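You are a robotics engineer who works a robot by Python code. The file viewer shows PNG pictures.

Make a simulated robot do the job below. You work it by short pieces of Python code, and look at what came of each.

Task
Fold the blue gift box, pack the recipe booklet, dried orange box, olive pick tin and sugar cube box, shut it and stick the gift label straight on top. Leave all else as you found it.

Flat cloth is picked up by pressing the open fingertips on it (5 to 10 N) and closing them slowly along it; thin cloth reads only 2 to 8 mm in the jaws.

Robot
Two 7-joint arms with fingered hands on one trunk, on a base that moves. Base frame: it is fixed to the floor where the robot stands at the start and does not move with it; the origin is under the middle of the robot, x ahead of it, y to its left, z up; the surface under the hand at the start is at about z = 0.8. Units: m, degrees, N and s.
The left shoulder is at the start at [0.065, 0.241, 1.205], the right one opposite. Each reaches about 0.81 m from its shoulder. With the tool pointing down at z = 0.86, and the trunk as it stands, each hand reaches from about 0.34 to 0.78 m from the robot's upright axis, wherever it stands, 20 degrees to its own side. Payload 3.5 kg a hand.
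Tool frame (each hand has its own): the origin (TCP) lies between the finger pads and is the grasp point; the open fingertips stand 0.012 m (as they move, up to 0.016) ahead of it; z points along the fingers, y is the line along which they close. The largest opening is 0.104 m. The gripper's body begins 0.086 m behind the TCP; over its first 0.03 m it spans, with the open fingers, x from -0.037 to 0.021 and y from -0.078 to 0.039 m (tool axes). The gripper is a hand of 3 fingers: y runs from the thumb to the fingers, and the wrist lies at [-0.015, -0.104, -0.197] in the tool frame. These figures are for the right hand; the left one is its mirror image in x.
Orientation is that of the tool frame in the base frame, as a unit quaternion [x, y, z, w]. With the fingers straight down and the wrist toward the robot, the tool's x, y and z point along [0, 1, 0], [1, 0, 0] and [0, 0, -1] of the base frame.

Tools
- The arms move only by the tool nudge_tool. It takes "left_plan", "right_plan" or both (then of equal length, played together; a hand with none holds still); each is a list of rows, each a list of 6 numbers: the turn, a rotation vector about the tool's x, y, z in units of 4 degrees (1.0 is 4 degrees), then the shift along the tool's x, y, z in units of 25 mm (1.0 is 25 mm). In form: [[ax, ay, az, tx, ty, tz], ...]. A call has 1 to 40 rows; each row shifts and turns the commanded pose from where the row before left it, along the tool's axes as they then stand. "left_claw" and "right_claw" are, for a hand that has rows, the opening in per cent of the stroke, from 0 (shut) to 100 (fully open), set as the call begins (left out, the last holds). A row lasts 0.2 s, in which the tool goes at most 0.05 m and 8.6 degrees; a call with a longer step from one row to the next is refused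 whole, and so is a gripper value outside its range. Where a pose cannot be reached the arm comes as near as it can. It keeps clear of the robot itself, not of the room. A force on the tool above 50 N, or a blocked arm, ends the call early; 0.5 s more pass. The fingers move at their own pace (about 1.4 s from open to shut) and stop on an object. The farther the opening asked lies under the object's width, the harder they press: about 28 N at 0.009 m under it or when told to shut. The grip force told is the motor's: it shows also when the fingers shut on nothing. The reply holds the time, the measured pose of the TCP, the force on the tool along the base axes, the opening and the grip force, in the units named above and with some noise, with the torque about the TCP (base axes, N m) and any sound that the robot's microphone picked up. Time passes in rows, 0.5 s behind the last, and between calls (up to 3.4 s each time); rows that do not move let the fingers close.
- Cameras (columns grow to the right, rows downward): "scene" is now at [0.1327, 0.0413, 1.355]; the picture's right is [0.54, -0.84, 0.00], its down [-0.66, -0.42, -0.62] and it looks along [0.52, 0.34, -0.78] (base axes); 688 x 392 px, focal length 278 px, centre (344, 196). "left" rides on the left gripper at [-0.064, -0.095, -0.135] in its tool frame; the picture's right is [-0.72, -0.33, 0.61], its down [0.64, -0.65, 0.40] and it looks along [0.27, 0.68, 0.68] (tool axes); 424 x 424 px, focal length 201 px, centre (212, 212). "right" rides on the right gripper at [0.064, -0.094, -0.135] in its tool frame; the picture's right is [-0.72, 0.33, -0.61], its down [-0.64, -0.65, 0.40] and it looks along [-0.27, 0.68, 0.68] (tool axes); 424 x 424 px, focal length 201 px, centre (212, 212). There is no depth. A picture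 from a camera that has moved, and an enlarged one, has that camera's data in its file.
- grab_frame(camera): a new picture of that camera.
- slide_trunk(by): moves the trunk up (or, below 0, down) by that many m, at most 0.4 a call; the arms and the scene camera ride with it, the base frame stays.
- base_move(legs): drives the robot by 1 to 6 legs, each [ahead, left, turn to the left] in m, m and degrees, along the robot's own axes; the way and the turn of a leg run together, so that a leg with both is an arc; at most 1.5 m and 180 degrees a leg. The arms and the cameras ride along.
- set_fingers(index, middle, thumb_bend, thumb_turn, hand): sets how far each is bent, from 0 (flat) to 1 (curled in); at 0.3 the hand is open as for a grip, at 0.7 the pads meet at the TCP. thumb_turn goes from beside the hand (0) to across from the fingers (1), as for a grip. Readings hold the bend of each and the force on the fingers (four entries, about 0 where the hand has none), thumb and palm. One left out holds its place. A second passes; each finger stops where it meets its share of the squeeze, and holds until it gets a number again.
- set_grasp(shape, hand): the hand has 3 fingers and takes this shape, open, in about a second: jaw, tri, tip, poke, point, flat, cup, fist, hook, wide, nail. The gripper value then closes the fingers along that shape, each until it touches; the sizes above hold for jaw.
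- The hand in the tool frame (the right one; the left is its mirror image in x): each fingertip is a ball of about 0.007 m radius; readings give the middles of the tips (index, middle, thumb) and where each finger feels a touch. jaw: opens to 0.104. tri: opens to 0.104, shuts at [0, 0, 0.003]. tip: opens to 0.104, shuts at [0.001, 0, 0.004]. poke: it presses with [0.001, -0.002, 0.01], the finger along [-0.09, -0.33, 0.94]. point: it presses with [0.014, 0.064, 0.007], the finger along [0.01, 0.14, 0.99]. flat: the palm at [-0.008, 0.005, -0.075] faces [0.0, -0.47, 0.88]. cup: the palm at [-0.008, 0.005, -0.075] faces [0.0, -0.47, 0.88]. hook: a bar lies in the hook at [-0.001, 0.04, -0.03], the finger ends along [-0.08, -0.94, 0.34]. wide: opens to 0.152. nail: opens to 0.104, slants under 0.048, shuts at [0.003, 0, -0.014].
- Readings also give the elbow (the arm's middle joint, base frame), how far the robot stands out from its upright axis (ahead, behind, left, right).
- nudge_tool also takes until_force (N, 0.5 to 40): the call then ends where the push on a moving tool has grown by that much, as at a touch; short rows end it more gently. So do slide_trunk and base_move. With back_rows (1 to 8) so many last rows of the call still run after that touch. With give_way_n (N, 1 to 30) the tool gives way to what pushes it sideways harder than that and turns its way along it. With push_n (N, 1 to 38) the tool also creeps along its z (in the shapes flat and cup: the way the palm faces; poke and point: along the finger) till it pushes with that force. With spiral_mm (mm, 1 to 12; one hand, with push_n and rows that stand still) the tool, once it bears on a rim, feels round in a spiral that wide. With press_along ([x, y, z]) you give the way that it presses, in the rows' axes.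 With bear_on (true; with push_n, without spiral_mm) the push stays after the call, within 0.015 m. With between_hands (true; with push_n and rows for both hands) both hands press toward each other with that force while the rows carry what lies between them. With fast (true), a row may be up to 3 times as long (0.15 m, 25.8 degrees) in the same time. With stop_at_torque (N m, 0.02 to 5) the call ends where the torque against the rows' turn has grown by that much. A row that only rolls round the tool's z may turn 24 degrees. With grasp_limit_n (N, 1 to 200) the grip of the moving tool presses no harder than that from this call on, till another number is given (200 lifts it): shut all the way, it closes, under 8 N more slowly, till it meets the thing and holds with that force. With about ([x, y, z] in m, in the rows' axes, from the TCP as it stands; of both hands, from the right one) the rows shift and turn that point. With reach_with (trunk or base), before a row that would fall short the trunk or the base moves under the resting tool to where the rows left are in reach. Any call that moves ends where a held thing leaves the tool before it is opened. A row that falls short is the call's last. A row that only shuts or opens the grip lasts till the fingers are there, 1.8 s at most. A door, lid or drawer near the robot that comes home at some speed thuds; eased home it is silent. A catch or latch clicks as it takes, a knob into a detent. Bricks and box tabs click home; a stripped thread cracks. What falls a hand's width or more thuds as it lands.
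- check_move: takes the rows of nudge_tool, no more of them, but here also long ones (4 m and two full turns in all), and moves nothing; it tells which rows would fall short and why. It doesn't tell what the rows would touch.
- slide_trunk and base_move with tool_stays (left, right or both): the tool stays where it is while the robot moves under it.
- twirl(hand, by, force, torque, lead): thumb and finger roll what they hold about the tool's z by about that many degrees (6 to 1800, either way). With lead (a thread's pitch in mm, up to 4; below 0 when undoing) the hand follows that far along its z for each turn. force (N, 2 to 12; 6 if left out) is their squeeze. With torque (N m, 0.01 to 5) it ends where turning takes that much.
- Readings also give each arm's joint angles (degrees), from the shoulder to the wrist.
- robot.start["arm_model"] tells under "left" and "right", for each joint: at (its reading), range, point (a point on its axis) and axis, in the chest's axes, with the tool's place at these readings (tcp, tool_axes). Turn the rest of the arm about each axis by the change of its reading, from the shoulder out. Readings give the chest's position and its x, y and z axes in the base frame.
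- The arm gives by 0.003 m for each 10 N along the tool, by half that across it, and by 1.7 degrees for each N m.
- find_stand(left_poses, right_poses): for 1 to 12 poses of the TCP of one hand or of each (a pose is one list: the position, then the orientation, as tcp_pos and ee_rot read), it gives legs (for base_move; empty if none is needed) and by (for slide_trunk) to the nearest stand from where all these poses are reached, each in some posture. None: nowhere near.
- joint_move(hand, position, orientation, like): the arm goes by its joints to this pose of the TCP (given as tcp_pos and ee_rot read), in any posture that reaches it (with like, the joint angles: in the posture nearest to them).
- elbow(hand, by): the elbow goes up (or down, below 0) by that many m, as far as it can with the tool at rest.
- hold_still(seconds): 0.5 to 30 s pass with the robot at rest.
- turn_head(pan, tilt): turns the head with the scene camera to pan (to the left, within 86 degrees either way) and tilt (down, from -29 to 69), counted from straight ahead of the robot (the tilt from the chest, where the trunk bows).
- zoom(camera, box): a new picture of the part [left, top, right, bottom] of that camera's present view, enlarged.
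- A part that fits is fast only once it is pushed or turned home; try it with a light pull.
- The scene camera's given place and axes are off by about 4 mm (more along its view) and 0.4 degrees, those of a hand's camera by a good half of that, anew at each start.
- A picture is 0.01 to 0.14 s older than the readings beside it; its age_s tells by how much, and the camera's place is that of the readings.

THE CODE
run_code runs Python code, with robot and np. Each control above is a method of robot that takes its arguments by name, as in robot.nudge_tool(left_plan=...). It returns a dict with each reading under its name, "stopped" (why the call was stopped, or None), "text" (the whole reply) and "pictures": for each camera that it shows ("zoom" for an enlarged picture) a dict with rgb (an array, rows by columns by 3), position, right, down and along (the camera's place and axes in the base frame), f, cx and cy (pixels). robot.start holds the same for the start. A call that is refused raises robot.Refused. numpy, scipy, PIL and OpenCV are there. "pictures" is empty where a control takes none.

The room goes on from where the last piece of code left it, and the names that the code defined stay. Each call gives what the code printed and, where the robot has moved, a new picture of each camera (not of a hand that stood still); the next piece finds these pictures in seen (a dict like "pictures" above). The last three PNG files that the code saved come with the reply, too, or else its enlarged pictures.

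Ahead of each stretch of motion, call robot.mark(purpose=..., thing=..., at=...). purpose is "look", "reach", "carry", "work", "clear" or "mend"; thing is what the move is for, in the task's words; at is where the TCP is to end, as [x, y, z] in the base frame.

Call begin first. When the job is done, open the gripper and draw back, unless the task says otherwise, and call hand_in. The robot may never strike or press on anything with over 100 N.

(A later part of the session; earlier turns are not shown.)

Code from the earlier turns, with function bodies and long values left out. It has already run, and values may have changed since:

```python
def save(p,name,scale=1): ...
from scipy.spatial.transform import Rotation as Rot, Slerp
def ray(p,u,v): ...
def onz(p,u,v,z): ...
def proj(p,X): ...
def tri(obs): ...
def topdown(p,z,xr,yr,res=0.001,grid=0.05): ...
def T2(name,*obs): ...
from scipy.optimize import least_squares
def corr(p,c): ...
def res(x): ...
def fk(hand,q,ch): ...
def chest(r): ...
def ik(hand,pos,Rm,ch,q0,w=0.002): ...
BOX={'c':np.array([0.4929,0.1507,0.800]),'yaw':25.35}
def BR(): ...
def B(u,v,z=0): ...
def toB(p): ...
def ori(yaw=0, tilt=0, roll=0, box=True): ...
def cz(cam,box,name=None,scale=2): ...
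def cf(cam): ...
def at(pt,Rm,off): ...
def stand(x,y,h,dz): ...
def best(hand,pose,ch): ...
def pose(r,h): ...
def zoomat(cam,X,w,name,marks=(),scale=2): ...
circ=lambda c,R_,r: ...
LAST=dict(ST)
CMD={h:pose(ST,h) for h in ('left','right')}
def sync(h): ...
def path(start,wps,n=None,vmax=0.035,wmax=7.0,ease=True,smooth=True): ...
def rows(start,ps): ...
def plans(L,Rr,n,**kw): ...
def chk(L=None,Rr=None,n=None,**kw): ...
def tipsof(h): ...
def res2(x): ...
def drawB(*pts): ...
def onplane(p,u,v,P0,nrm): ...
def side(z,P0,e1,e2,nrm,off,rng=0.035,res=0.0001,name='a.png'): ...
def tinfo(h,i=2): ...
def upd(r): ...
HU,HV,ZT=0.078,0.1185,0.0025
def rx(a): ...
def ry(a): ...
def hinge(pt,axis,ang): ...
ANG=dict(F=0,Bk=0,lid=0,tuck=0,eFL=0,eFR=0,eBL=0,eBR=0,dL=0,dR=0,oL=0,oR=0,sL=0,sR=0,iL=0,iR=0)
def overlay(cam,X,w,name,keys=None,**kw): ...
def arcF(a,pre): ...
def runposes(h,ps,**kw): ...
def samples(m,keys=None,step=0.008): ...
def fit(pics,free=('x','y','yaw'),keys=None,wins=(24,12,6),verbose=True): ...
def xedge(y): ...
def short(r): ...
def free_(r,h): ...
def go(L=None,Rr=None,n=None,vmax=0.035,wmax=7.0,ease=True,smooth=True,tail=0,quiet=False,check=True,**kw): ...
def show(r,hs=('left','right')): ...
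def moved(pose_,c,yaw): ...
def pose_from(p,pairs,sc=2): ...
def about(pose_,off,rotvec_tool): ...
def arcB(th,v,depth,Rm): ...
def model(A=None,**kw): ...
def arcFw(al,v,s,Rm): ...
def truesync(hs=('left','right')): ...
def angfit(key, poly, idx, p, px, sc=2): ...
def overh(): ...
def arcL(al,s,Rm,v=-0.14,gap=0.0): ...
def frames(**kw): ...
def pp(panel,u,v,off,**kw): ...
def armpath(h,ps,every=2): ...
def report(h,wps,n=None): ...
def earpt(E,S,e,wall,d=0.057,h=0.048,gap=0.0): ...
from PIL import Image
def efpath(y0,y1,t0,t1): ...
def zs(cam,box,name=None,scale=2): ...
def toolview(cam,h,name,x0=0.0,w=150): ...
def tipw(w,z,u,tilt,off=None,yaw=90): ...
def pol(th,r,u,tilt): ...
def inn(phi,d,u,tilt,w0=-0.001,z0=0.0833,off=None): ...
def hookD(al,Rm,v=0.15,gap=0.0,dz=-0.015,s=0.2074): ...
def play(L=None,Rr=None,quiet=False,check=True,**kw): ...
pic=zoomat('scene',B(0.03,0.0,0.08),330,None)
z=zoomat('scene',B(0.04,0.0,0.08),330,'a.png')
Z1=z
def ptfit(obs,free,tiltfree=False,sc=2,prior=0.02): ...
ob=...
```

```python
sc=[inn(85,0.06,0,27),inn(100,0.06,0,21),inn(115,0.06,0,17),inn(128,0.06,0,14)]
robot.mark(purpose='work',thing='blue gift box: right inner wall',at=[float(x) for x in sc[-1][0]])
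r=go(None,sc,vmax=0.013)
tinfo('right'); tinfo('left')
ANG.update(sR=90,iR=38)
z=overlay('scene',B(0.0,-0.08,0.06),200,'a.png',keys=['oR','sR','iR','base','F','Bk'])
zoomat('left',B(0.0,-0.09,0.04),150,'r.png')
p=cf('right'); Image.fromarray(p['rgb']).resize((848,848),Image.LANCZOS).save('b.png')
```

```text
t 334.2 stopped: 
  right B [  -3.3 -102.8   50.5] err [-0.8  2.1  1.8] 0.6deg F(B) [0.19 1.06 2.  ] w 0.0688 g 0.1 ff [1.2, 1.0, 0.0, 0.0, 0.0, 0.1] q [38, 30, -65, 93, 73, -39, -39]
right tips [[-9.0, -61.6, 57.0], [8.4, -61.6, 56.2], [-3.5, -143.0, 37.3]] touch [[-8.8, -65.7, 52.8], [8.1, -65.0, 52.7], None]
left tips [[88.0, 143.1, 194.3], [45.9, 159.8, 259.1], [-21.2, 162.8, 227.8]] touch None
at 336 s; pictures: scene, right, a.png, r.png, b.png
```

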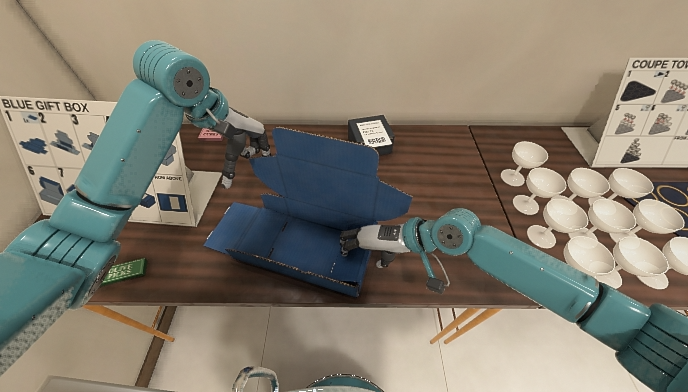

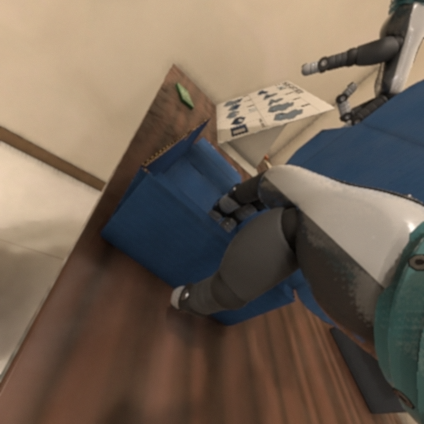

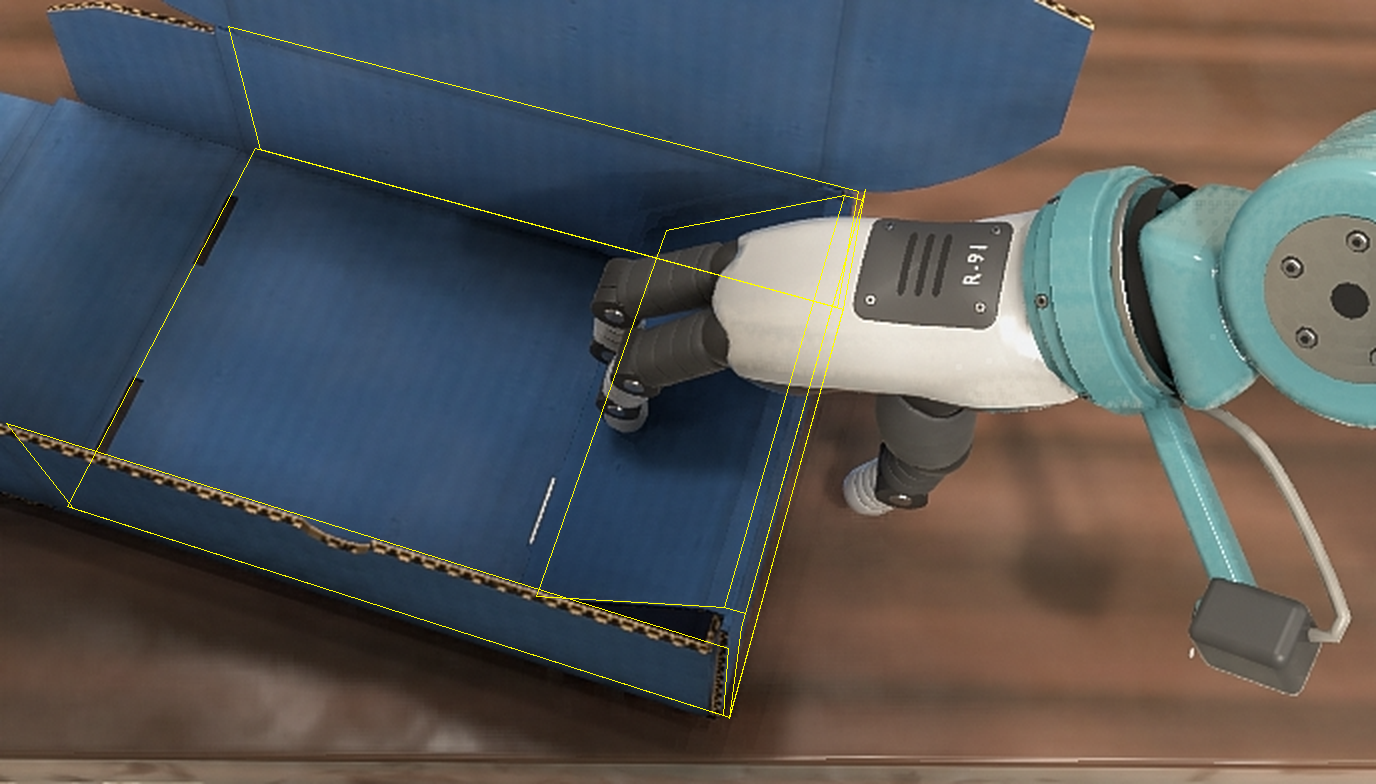

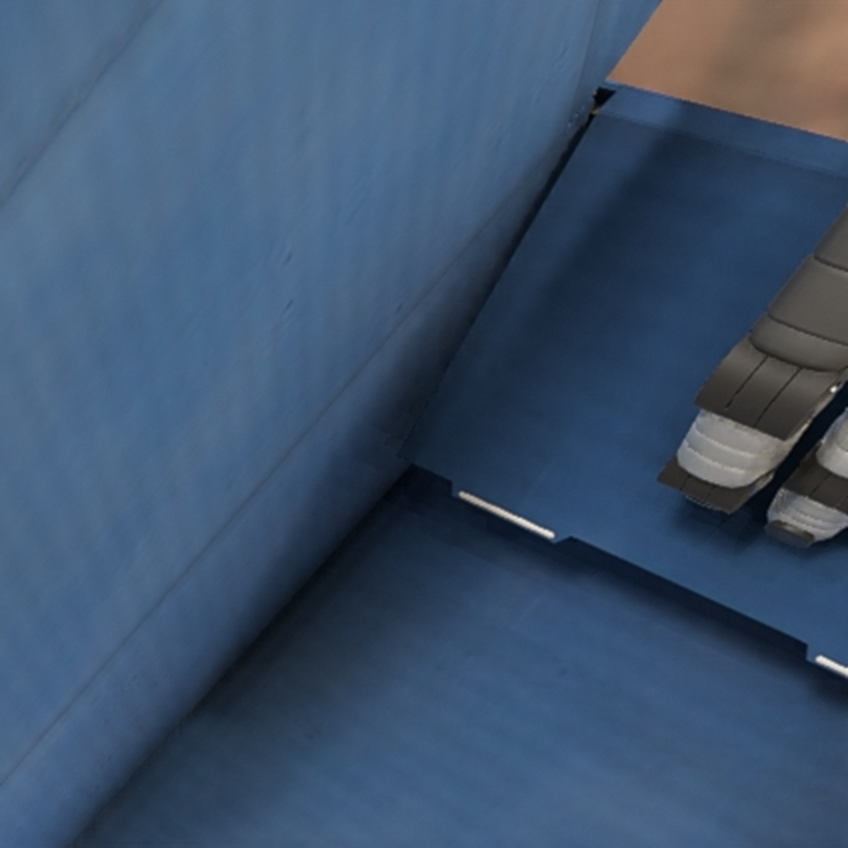

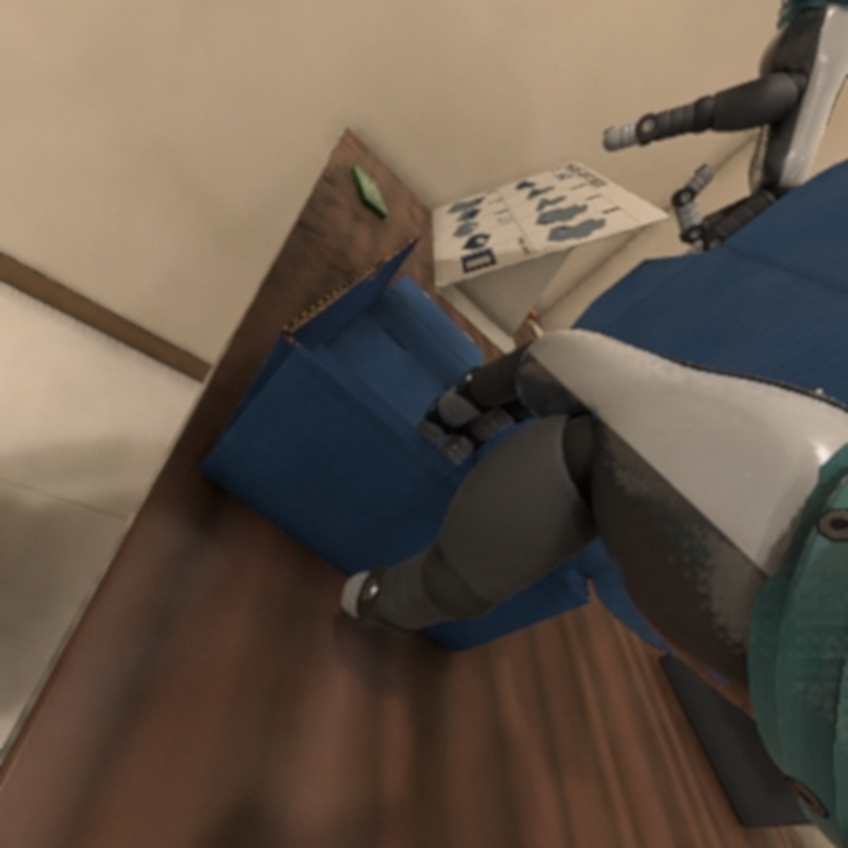

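```python
BOX['c'][:]=B(0,0.0055,0)
w=[(B(0,-0.112,0.041),ori(90,7)),(B(0,-0.1154,0.033),ori(90,0))]
r=play(None,path(CMD['right'],w,5)+[w[-1]]*3,right_claw=0,grasp_limit_n=12)
tinfo('right'); tinfo('left'); print(r['text'][:900])
ANG.update(sR=90,iR=90)
z=overlay('scene',B(0.0,-0.08,0.06),200,'a.png',keys=['oR','sR','iR','base','F','Bk'])
zoomat('left',B(0.0,-0.11,0.03),130,'r.png')
```

```text
t 340.2 stopped: 
  right B [   0.7 -115.    33.7] err [0.7 0.4 0.7] 0.2deg Fmean(B) [-0.37  0.94  1.6 ] w 0.053 g 0.0 ff [1.3, 0.6, 0.0, 0.0, 0.1, 0.0] q [44, 25, -69, 90, 61, -52, -25]
right tips [[-6.1, -75.6, 29.5], [11.6, -74.3, 29.0], [1.1, -140.4, 31.0]] touch [[-6.2, -80.2, 26.9], [11.8, -80.3, 27.1], None]
left tips [[88.0, 137.7, 194.3], [45.9, 154.4, 259.1], [-21.3, 157.4, 227.8]] touch None
time_s: 340.2
left_tcp_pos: [0.4896, 0.2387, 1.0126]
left_ee_rot: [0.822, 0.552, -0.077, -0.117]
left_ft_force: [0.0, 0.4, -0.2]
left_mean force: [0.27, 0.01, 0.0]
left_torque: [0.01, 0.01, -0.01]
left_gripper_width: 0.0967
left_gripper_force: 0.0
left_shape: nail
left_bend: [0.31, 0.93, 0.33, 0.97]
left_finger forces: [0.1, 0.1, 0.0, 0.0, 0.0, 0.0]
left_fingertips: [[0.0003, 0.0566, 0.0027], [0.0092, -0.0041, -0.0472], [-0.0003, -0.0594, 0.0013]]
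left_joint angles: [43.0, 29.2, -22.7, 101.8, 42.3, -103.5, 7.6]
left_elbow: [0.2375, 0.3766, 1.0921]
right_tcp_pos: [0.4027, -0.0111, 0.8337]
right_ee_rot: [0.1, 0.995, -0.001, -0.001]
right_ft_force: [0.0, 1.5, 0.0]
right_mean force: [-0.17, 1.0, 1.6]
right_torque: [0.06, 0.03, 0.0]
right_gripper_width: 0.053
right_gripper_force: 0.0
right_shape: jaw
right_bend: [0.45, 0.44, 0.51, 1.0]
right_finger forces: [1.3, 0.6, 0.0, 0.0, 0.1, 0.0]
right
at 341 s; pictures: scene, right, a.png, r.png
```

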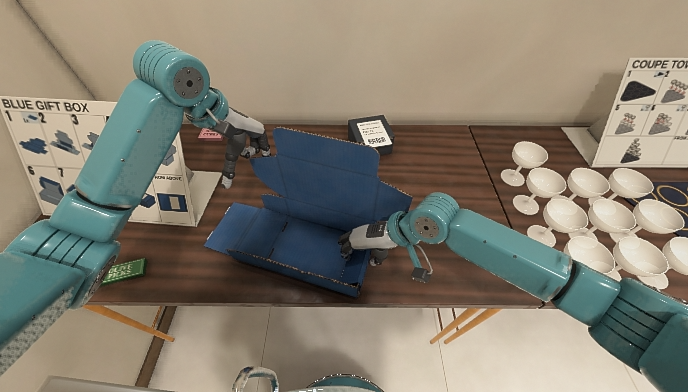

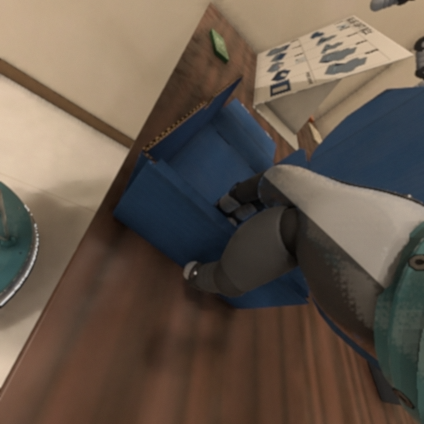

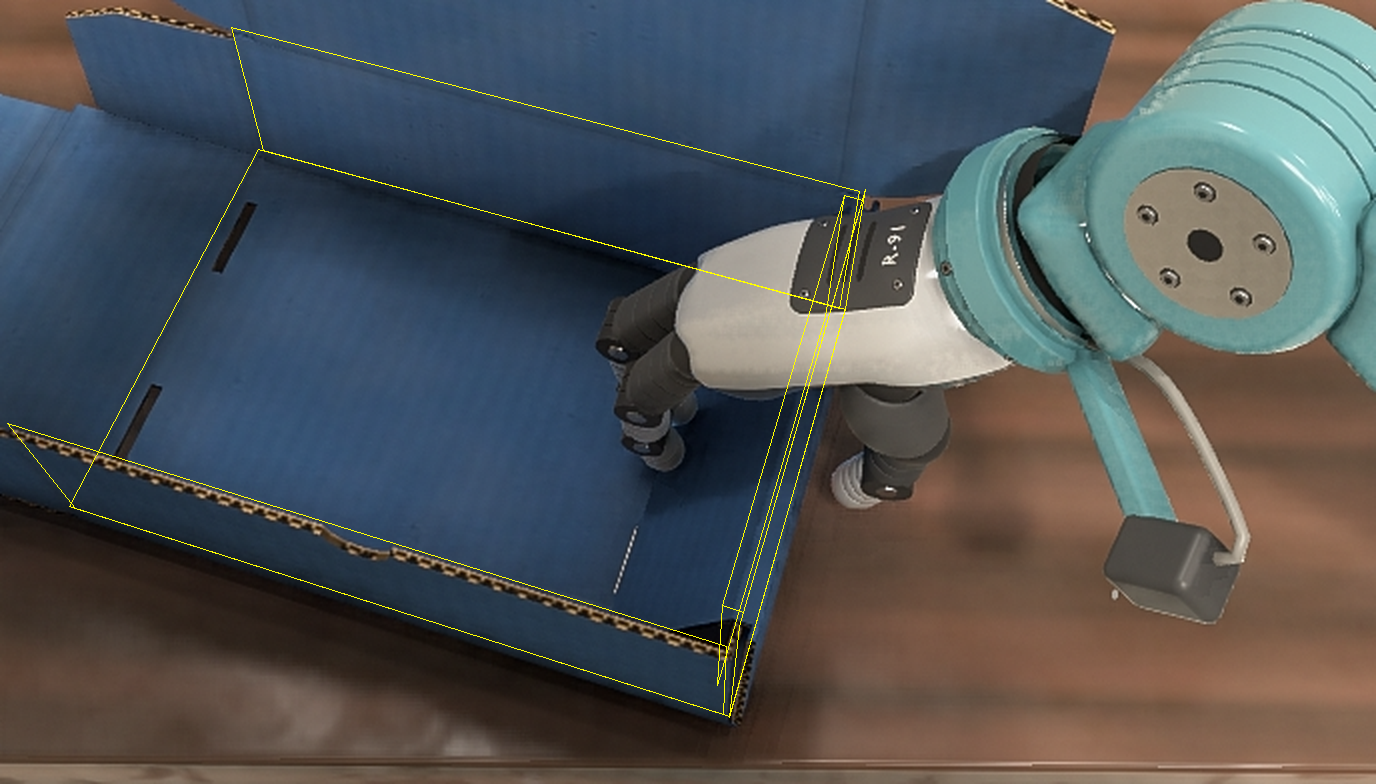

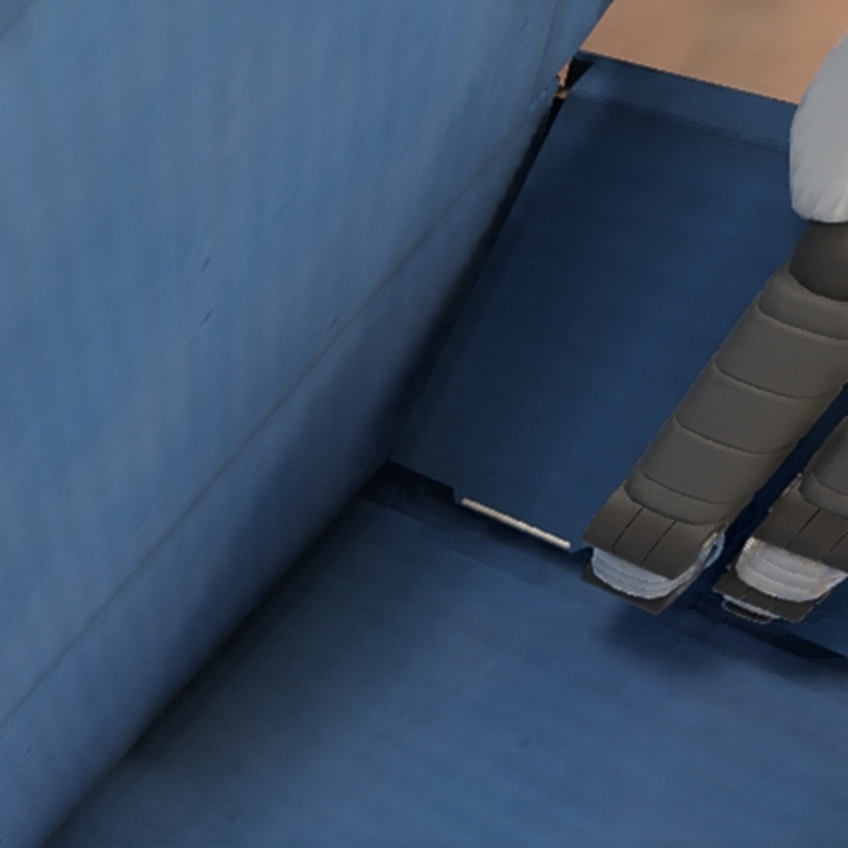

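```python
r=upd(robot.nudge_tool(right_plan=[[0.]*6]*2,right_claw=0)); show(r,['right']); tinfo('right'); print(r['text'][-500:])
z=overlay('scene',B(0.0,-0.08,0.06),200,'a.png',keys=['oR','sR','iR','base','F','Bk'])
zoomat('left',B(0.0,-0.11,0.03),130,'r.png')
```

```text
t 344.8 stopped: 
  right B [   1.1 -115.2   32.9] err [ 1.1  0.2 -0.1] 0.3deg Fmean(B) [0.24 0.01 0.  ] w 0.0262 g 12.1 ff [5.2, 1.2, 0.1, 0.0, 6.9, 0.0] q [44, 25, -70, 90, 60, -52, -25]
right tips [[-5.9, -88.7, 29.9], [12.5, -87.4, 29.8], [1.0, -120.2, 31.4]] touch [[-4.6, -92.7, 29.2], [12.1, -92.2, 28.3], [0.5, -114.3, 31.9]]
036], [-0.0111, 0.023, 0.0045], [0.0006, 0.001, 0.001]]
right_joint angles: [43.9, 24.6, -69.5, 90.4, 60.3, -51.7, -25.1]
right_elbow: [0.237, -0.3431, 1.0697]
right joints allow a turn about the tool's z of: [110.0, -110.0]
trunk travel left (down, up): [-0.379, 0.375]
robot x, y, heading: [0.0012, 0.0005, -0.1]
stands out: [0.557, 0.24, 0.451, 0.414]
chest position: [0.0259, 0.0006, 1.2844]
chest axes: [[0.9973, 0.0, -0.0728], [0.0, 1.0, 0.0], [0.0728, 0.0, 0.9973]]
head pan, tilt: [6.0, 52.0]
at 346 s; pictures: scene, right, a.png, r.png
```

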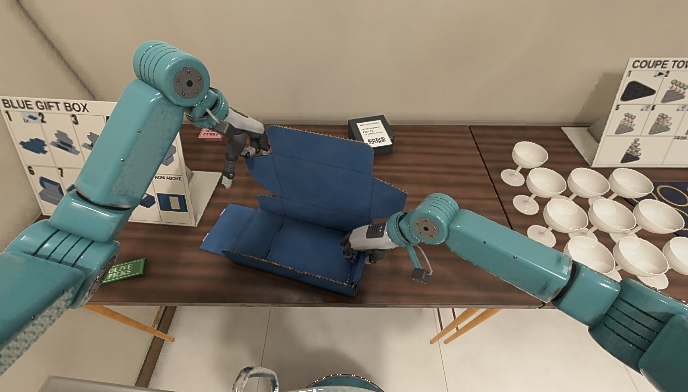

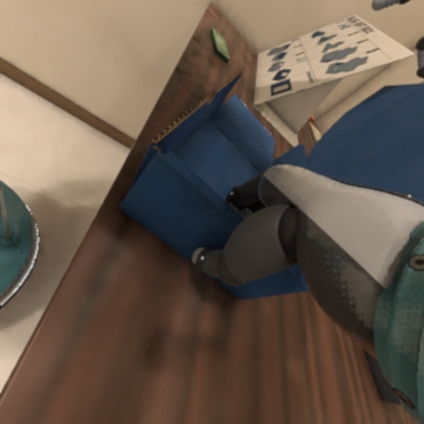

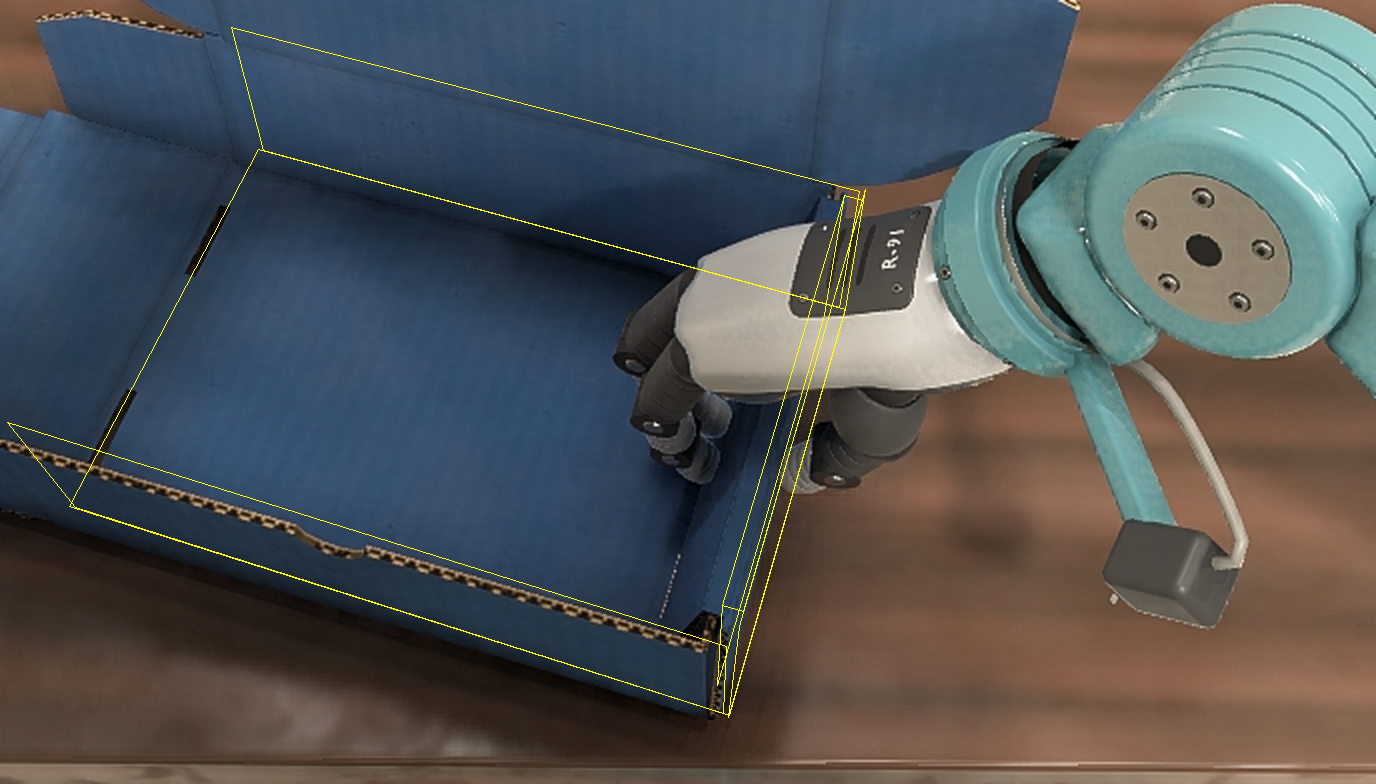

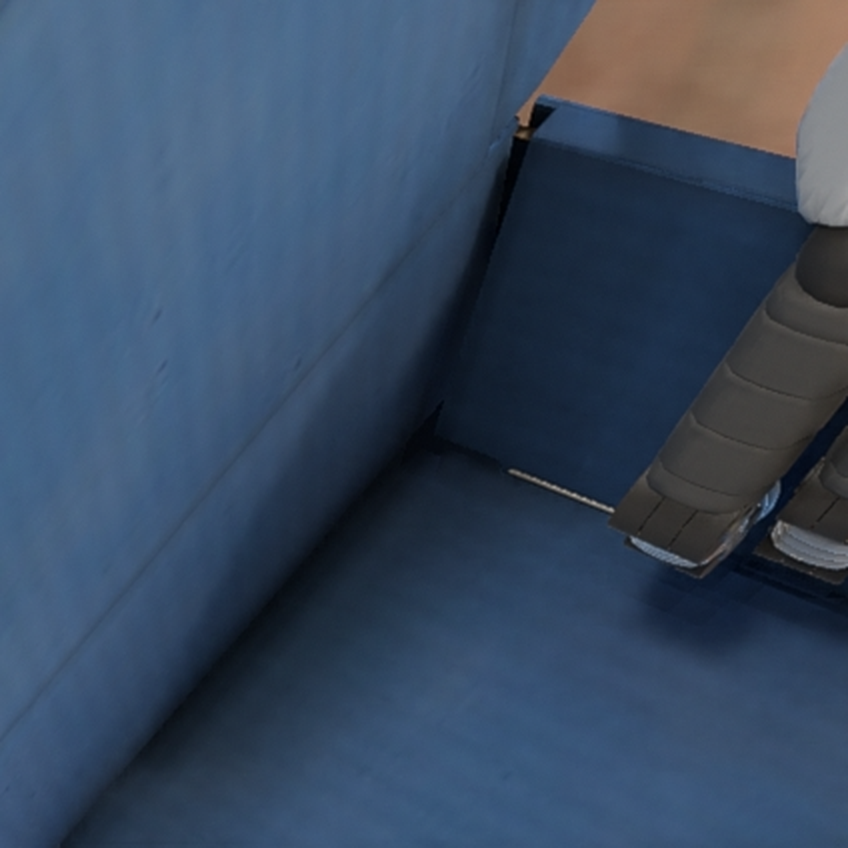

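```python
r=upd(robot.nudge_tool(right_plan=[[0.]*6]*5,right_claw=0,grasp_limit_n=26)); show(r,['right']); tinfo('right'); print([k for k in r]); print(r['text'][:200])
def sounds(r):
    s=[l for l in r['text'].split('\n') if any(k in l.lower() for k in ('sound','click','heard','thud'))]
    print('sounds',s)
sounds(r)
z=overlay('scene',B(0.0,-0.08,0.06),200,'a.png',keys=['base'])
zoomat('left',B(0.0,-0.11,0.03),130,'r.png')
```

```text
t 349.0 stopped: 
  right B [   1.  -115.4   32.7] err [ 1.   0.  -0.3] 0.3deg Fmean(B) [-0.03 -0.17 -0.13] w 0.0193 g 25.5 ff [11.7, 2.5, 0.0, 0.1, 14.6, 0.1] q [44, 25, -70, 90, 60, -52, -25]
right tips [[-3.9, -95.3, 30.8], [11.7, -92.9, 30.4], [1.3, -114.3, 32.3]] touch [[-4.2, -99.5, 30.9], [11.3, -99.0, 30.1], [1.3, -109.3, 32.9]]
['stopped', 'text', 'time_s', 'left_tcp_pos', 'left_ee_rot', 'left_ft_force', 'left_mean force', 'left_torque', 'left_gripper_width', 'left_gripper_force', 'left_shape', 'left_bend', 'left_finger forces', 'left_fingertips', 'left_joint angles', 'left_elbow', 'right_tcp_pos', 'right_ee_rot', 'right_ft_force', 'right_mean force', 'right_torque', 'right_gripper_width', 'right_gripper_force', 'right_shape', 'right_bend', 'right_finger forces', 'right_fingertips', 'right_touch', 'right_joint angles', 'right_elbow', "right joints allow a turn about the tool's z of", 'trunk travel left (down, up)', 'robot x, y, heading', 'stands out', 'chest position', 'chest axes', 'head pan, tilt', 'pictures']
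time_s: 349.0
left_tcp_pos: [0.4897, 0.2387, 1.0126]
left_ee_rot: [0.822, 0.552, -0.077, -0.117]
left_ft_force: [-1.1, -0.6, 0.5]
left_mean force: [0.14, 0.29, -0.02]
left_torque: [-0.02, 0.02, -0.01]
sounds []
at 350 s; pictures: scene, right, a.png, r.png
```

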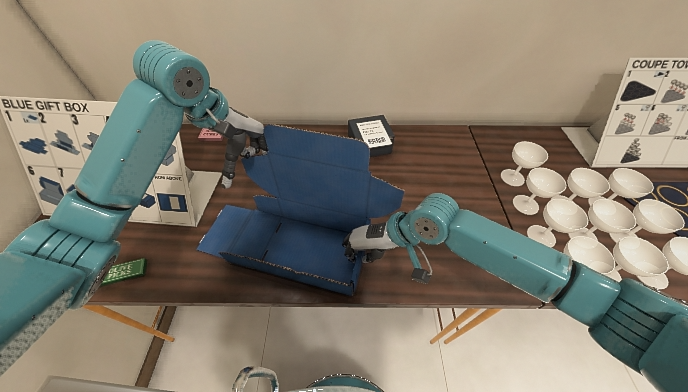

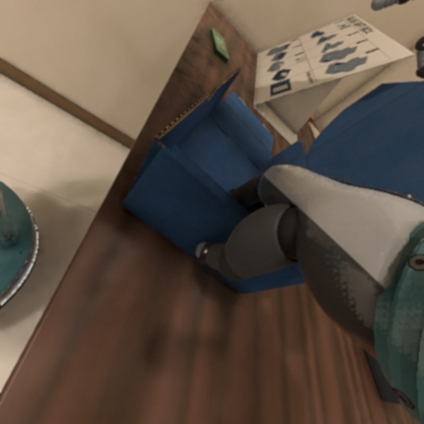

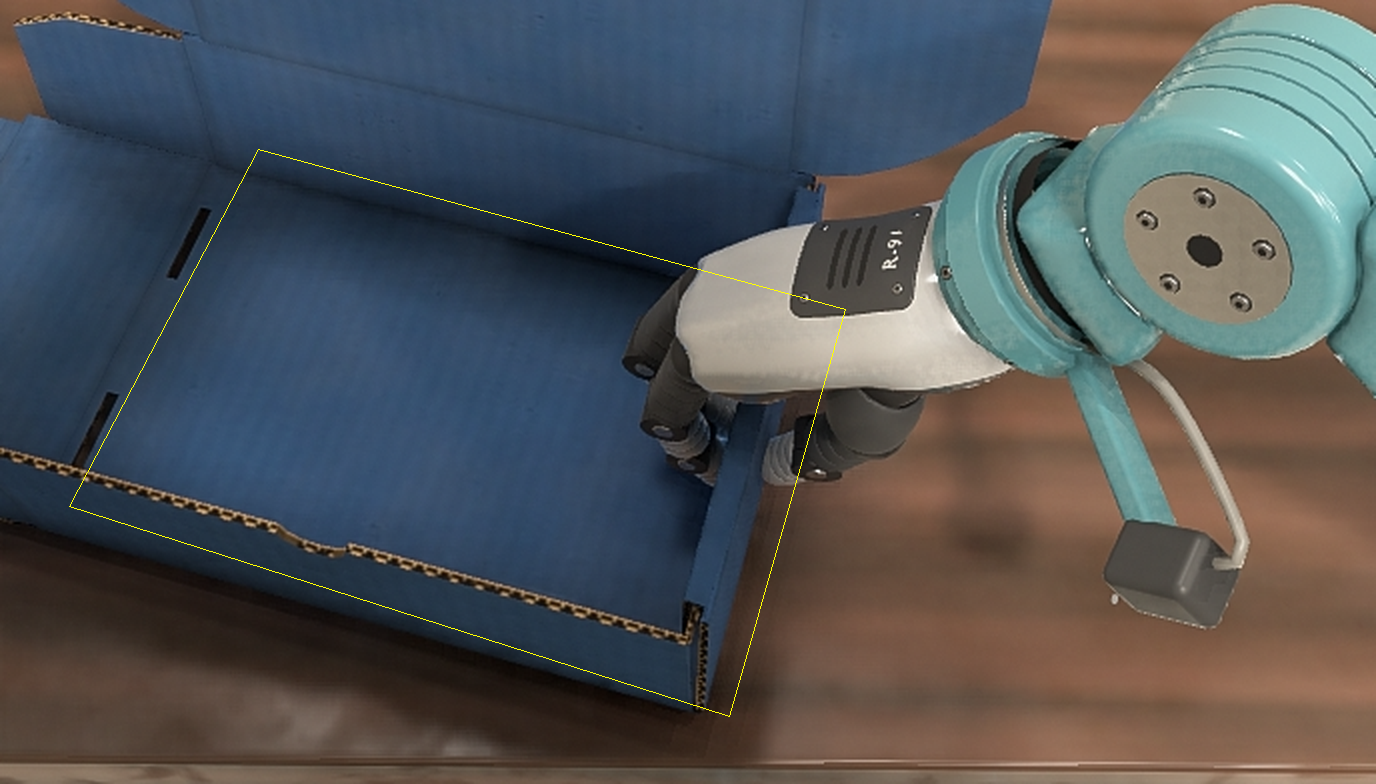

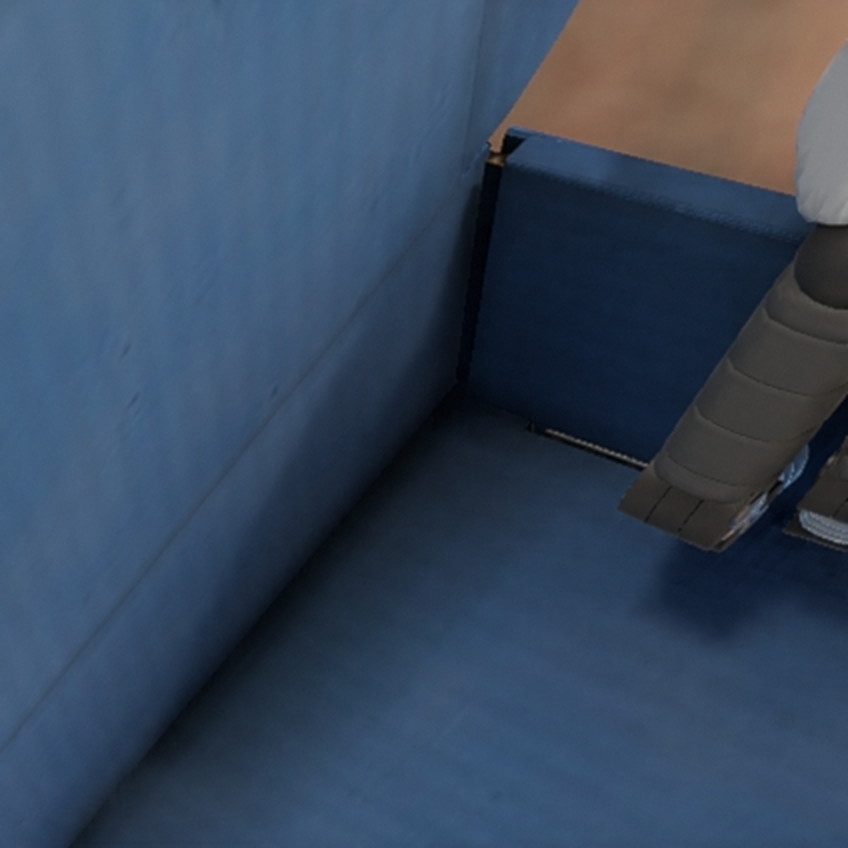

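```python
r=upd(robot.nudge_tool(right_plan=[[0,0,0,0,0,0.07]]*4+[[0.]*6]*2)); show(r,['right']); tinfo('right'); sounds(r); print([k for k in r if k not in LAST or 'ound' in k])
zoomat('left',B(0.03,-0.105,0.02),80,'r.png')
```

```text
t 353.7 stopped: 
  right B [  -0.5 -114.4   30. ] err [-0.5  1.  -3. ] 0.2deg Fmean(B) [ 0.65 -2.48  7.87] w 0.014 g 25.9 ff [12.9, 5.5, 0.0, 0.0, 20.1, 0.0] q [44, 25, -70, 90, 60, -51, -26]
right tips [[-6.1, -95.2, 27.1], [9.9, -94.5, 27.6], [0.6, -113.8, 29.4]] touch [[-6.4, -99.8, 26.5], [10.8, -99.1, 28.8], [1.0, -109.5, 29.2]]
sounds []
[]
at 354 s; pictures: scene, r.png
```

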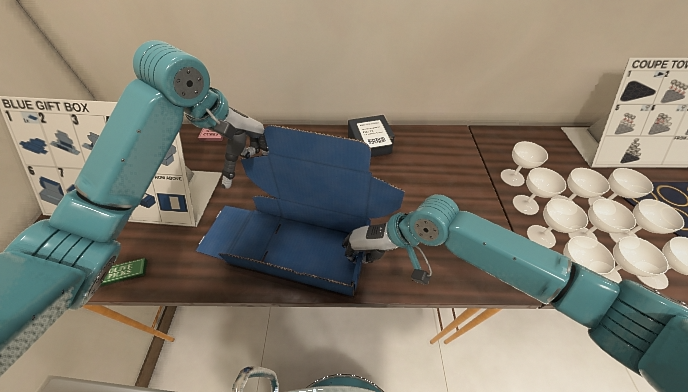

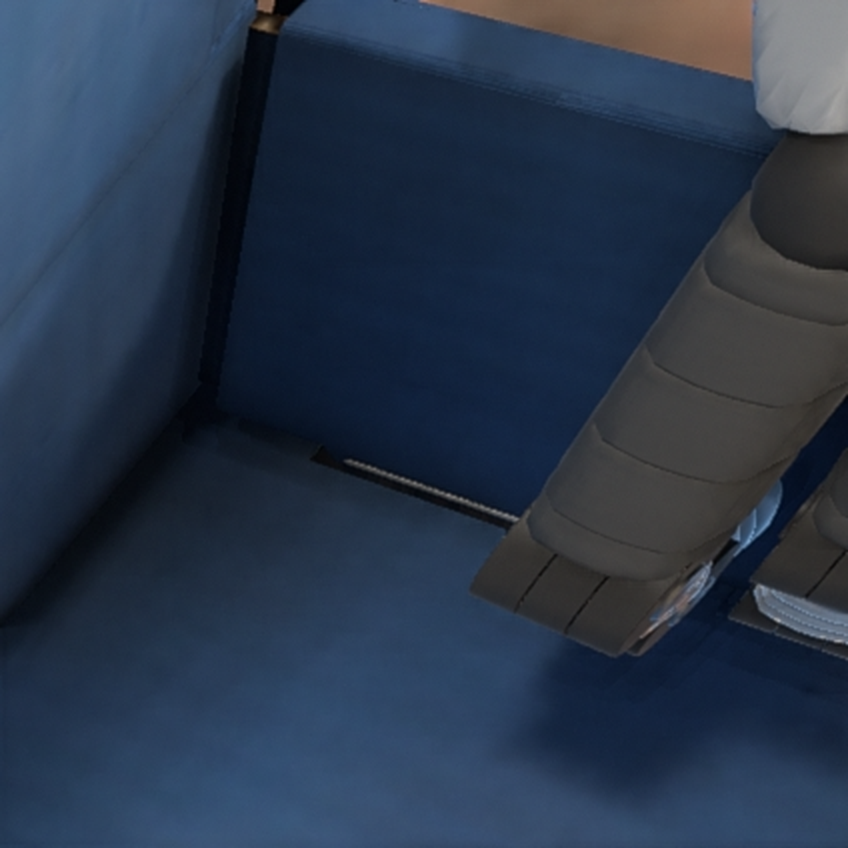

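```python
r=upd(robot.nudge_tool(right_plan=[[0,0,0,0,0,0.07]]*4+[[0.]*6]*2)); show(r,['right']); tinfo('right'); sounds(r); print(r['text'])
zoomat('left',B(0.03,-0.105,0.02),80,'r.png')
```

```text
t 357.4 stopped: 
  right B [   2.5 -114.7   27.5] err [ 2.5  0.7 -5.5] 0.5deg Fmean(B) [ 0.58 -4.29 17.86] w 0.014 g 26.5 ff [15.6, 5.1, 0.1, 0.0, 26.0, 0.0] q [43, 24, -69, 89, 60, -50, -26]
right tips [[-4.4, -96.9, 23.8], [13.0, -95.0, 25.2], [2.2, -114.0, 26.2]] touch [[-4.5, -100.9, 24.8], [12.9, -99.6, 26.8], [2.7, -109.4, 25.6]]
sounds []
time_s: 357.4
left_tcp_pos: [0.4878, 0.2382, 1.0124]
left_ee_rot: [0.822, 0.552, -0.076, -0.117]
left_ft_force: [0.3, 0.0, -0.1]
left_mean force: [-0.66, 0.07, -0.21]
left_torque: [-0.01, -0.03, 0.0]
left_gripper_width: 0.0967
left_gripper_force: 0.1
left_shape: nail
left_bend: [0.31, 0.93, 0.33, 0.97]
left_finger forces: [0.1, 0.0, 0.0, 0.1, 0.1, 0.0]
left_fingertips: [[0.0003, 0.0566, 0.0027], [0.0092, -0.0041, -0.0472], [-0.0003, -0.0594, 0.0013]]
left_joint angles: [43.0, 29.2, -22.8, 101.8, 42.3, -103.5, 7.6]
left_elbow: [0.2375, 0.3766, 1.0921]
right_tcp_pos: [0.4046, -0.0112, 0.8275]
right_ee_rot: [0.103, 0.995, 0.004, 0.002]
right_ft_force: [-0.7, -5.2, 18.3]
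right_mean force: [-0.3, -4.32, 17.86]
right_torque: [0.16, -0.02, -0.05]
right_gripper_width: 0.014
right_gripper_force: 26.5
right_shape: jaw
right_bend: [0.63, 0.62, 0.71, 1.0]
right_finger forces: [15.6, 5.1, 0.1, 0.0, 26.0, 0.0]
right_fingertips: [[0.007, 0.0178, 0.0038], [-0.0104, 0.0198, 0.0025], [0.0003, 0.0007, 0.0013]]
right_touch: [[0.0071, 0.0138, 0.0028], [-0.0103, 0.0152, 0.0009], [-0.0001, 0.0053, 0.0019]]
right_joint angles: [43.2, 24.5, -69.4, 89.3, 60.5, -50.1, -26.4]
right_elbow: [0.2337, -0.3421, 1.0705]
right joints allow a turn about the tool's z of: [100.0, -90.0]
trunk travel left (down, up): [-0.379, 0.375]
robot x, y, heading: [0.0012, 0.0005, -0.1]
stands out: [0.556, 0.24, 0.45, 0.414]
chest position: [0.026, -0.0003, 1.2852]
chest axes: [[0.9974, -0.0001, -0.0717], [0.0001, 1.0, 0.0006], [0.0717, -0.0006, 0.9974]]
head pan, tilt: [6.0, 52.0]
at 358 s; pictures: scene, r.png
```

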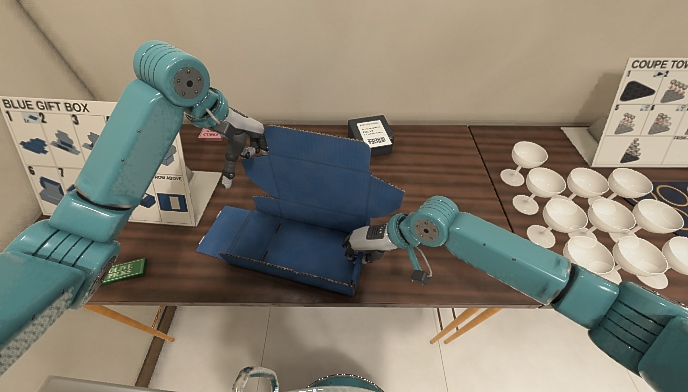

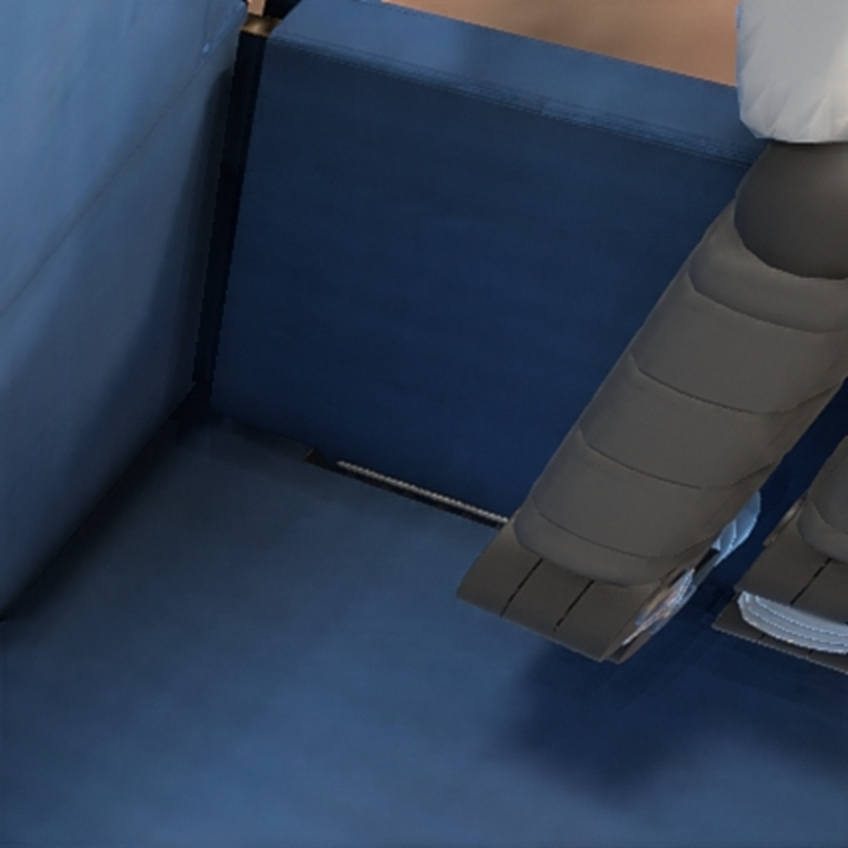

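```python
print(list(LAST.keys()))
z=zoomat('scene',B(0.04,0.0,0.08),330,'a.png'); Z1=z
p=cf('left'); 
z=zoomat('left',B(0.05,-0.098,0.003),36,None); im=np.clip(z['rgb'].astype(float)*2.2,0,255).astype(np.uint8); Image.fromarray(im).resize((848,848),Image.LANCZOS).save('r.png'); Z2=z
z=zoomat('right',B(-0.05,-0.11,0.04),150,'b.png')
```

```text
['stopped', 'text', 'time_s', 'left_tcp_pos', 'left_ee_rot', 'left_ft_force', 'left_torque', 'left_gripper_width', 'left_gripper_force', 'left_shape', 'left_bend', 'left_finger forces', 'left_fingertips', 'left_joint angles', 'left_elbow', 'right_tcp_pos', 'right_ee_rot', 'right_ft_force', 'right_torque', 'right_gripper_width', 'right_gripper_force', 'right_shape', 'right_bend', 'right_finger forces', 'right_fingertips', 'right_joint angles', 'right_elbow', 'trunk travel left (down, up)', 'robot x, y, heading', 'stands out', 'chest position', 'chest axes', 'head pan, tilt', 'pictures', 'arm_model', "left joints allow a turn about the tool's z of", "right joints allow a turn about the tool's z of", 'stopped in row 8 (left hand)', 'left_mean force', 'left_still pressing with', 'right_mean force', 'stopped in row 9 (right hand)', 'stopped in row 8 (right hand)', 'stopped in row 6 (right hand)', 'right hand out of reach, approached as far as the arm can', 'stopped in row 2 (left hand)', 'right_touch']
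at 362 s; pictures: a.png, r.png, b.png
```

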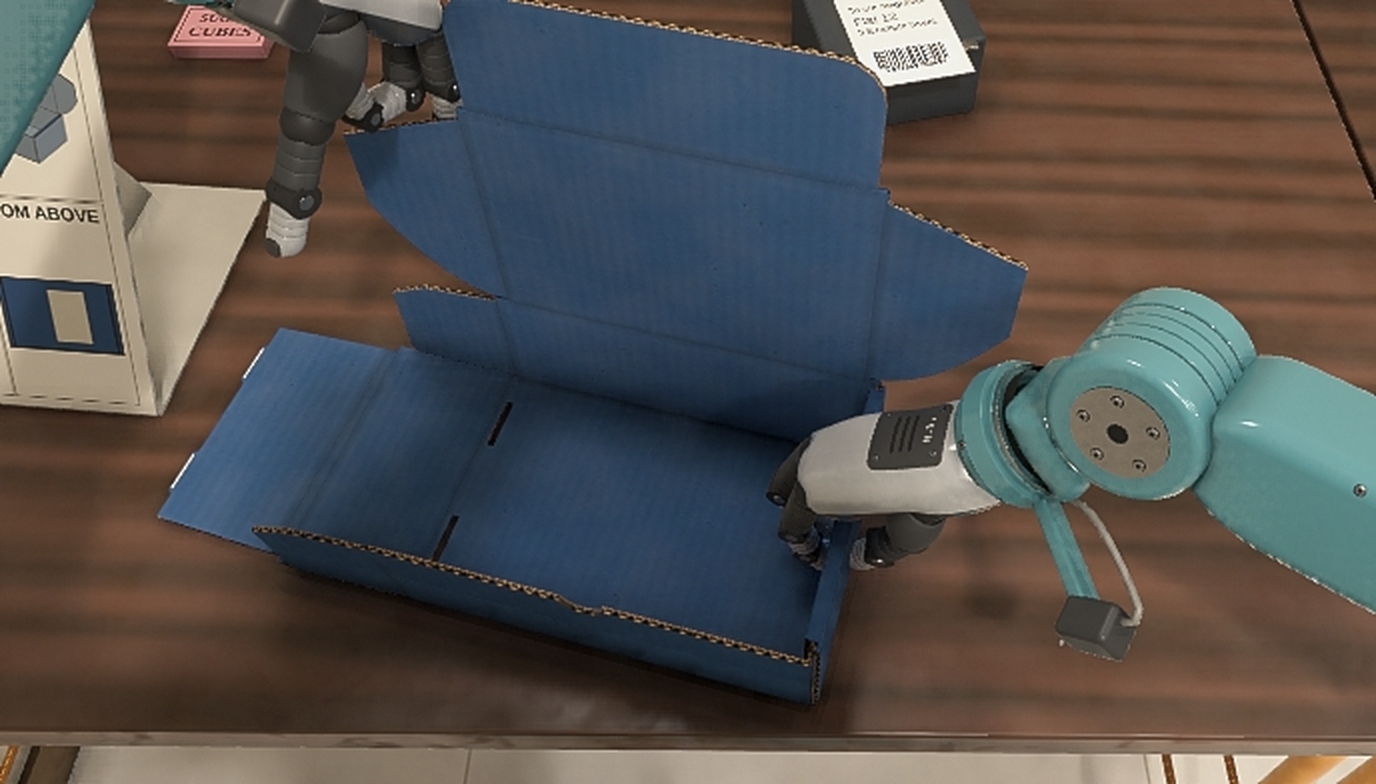

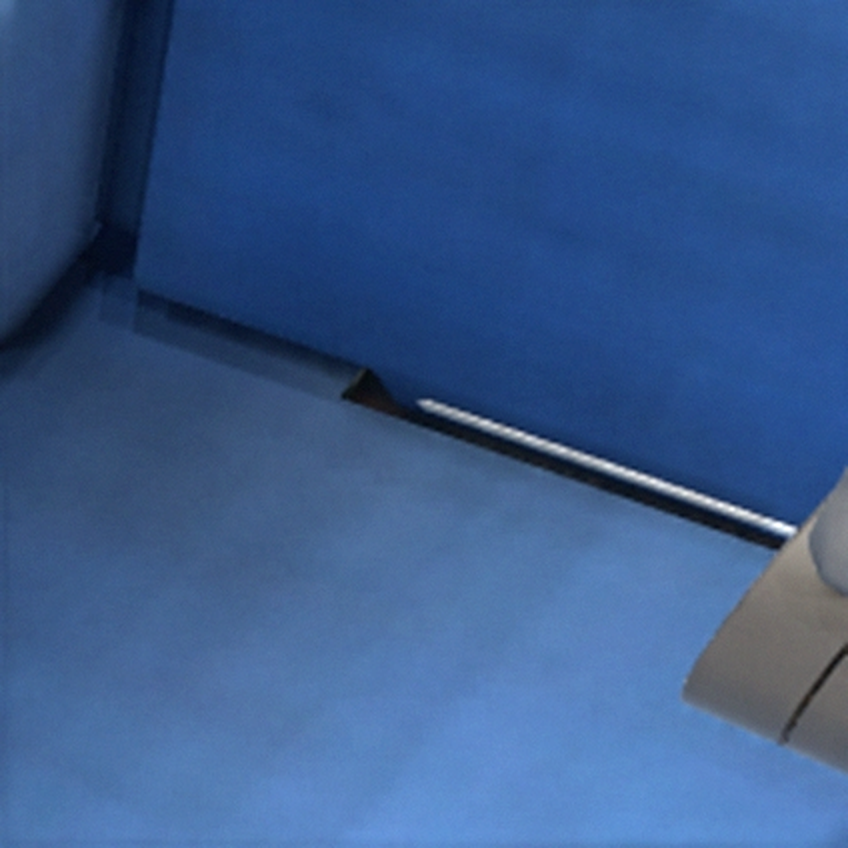

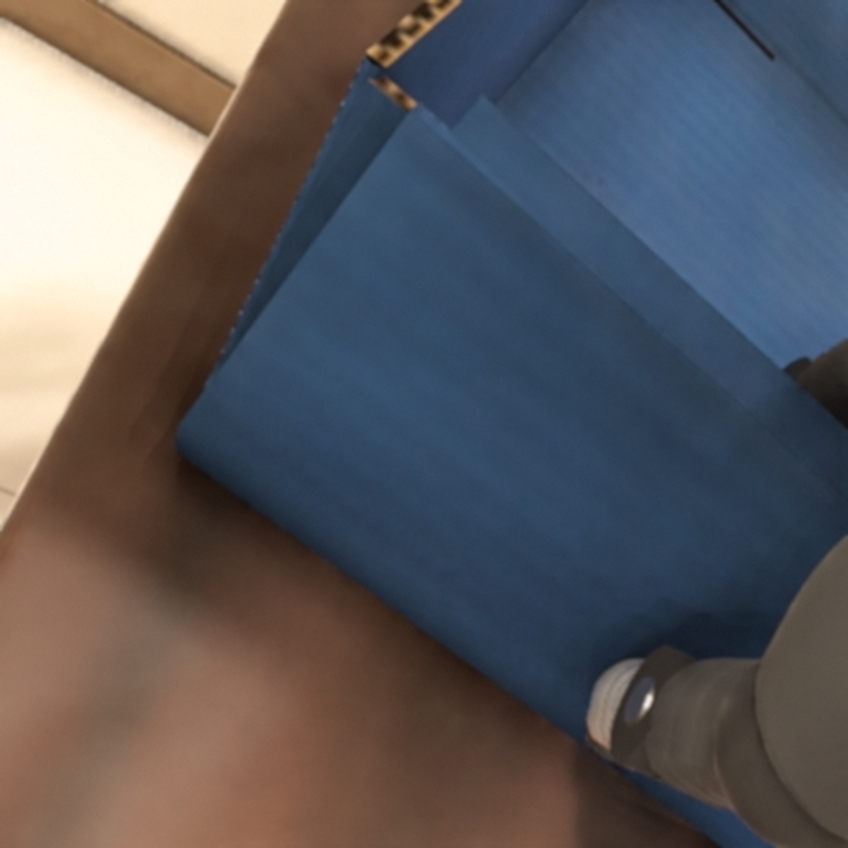

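```python
r=upd(robot.nudge_tool(right_plan=[[0.]*6]*10,grasp_limit_n=12,push_n=28)); show(r,['right']); tinfo('right'); sounds(r); sync('right')
def tabview(name='r.png',X=None,w=36):
    z=zoomat('left',B(0.05,-0.098,0.003) if X is None else X,w,None); im=np.clip(z['rgb'].astype(float)*2.2,0,255).astype(np.uint8); Image.fromarray(im).resize((848,848),Image.LANCZOS).save(name)
tabview()
```

```text
t 366.3 stopped: 
  right B [ 1.000e-01 -1.119e+02  1.360e+01] err [  0.1   3.5 -19.4] 1.4deg Fmean(B) [-0.55 -5.22 20.45] w 0.0137 g 11.9 ff [21.1, 0.5, 0.0, 0.0, 13.3, 0.0] q [42, 24, -70, 86, 62, -48, -30]
right tips [[-5.6, -94.6, 12.3], [10.5, -92.0, 11.6], [1.4, -112.7, 11.7]] touch [[-8.9, -94.5, 5.1], [8.6, -96.1, 8.0], [0.0, -107.6, 11.7]]
sounds []
at 367 s; pictures: scene, right, r.png
```

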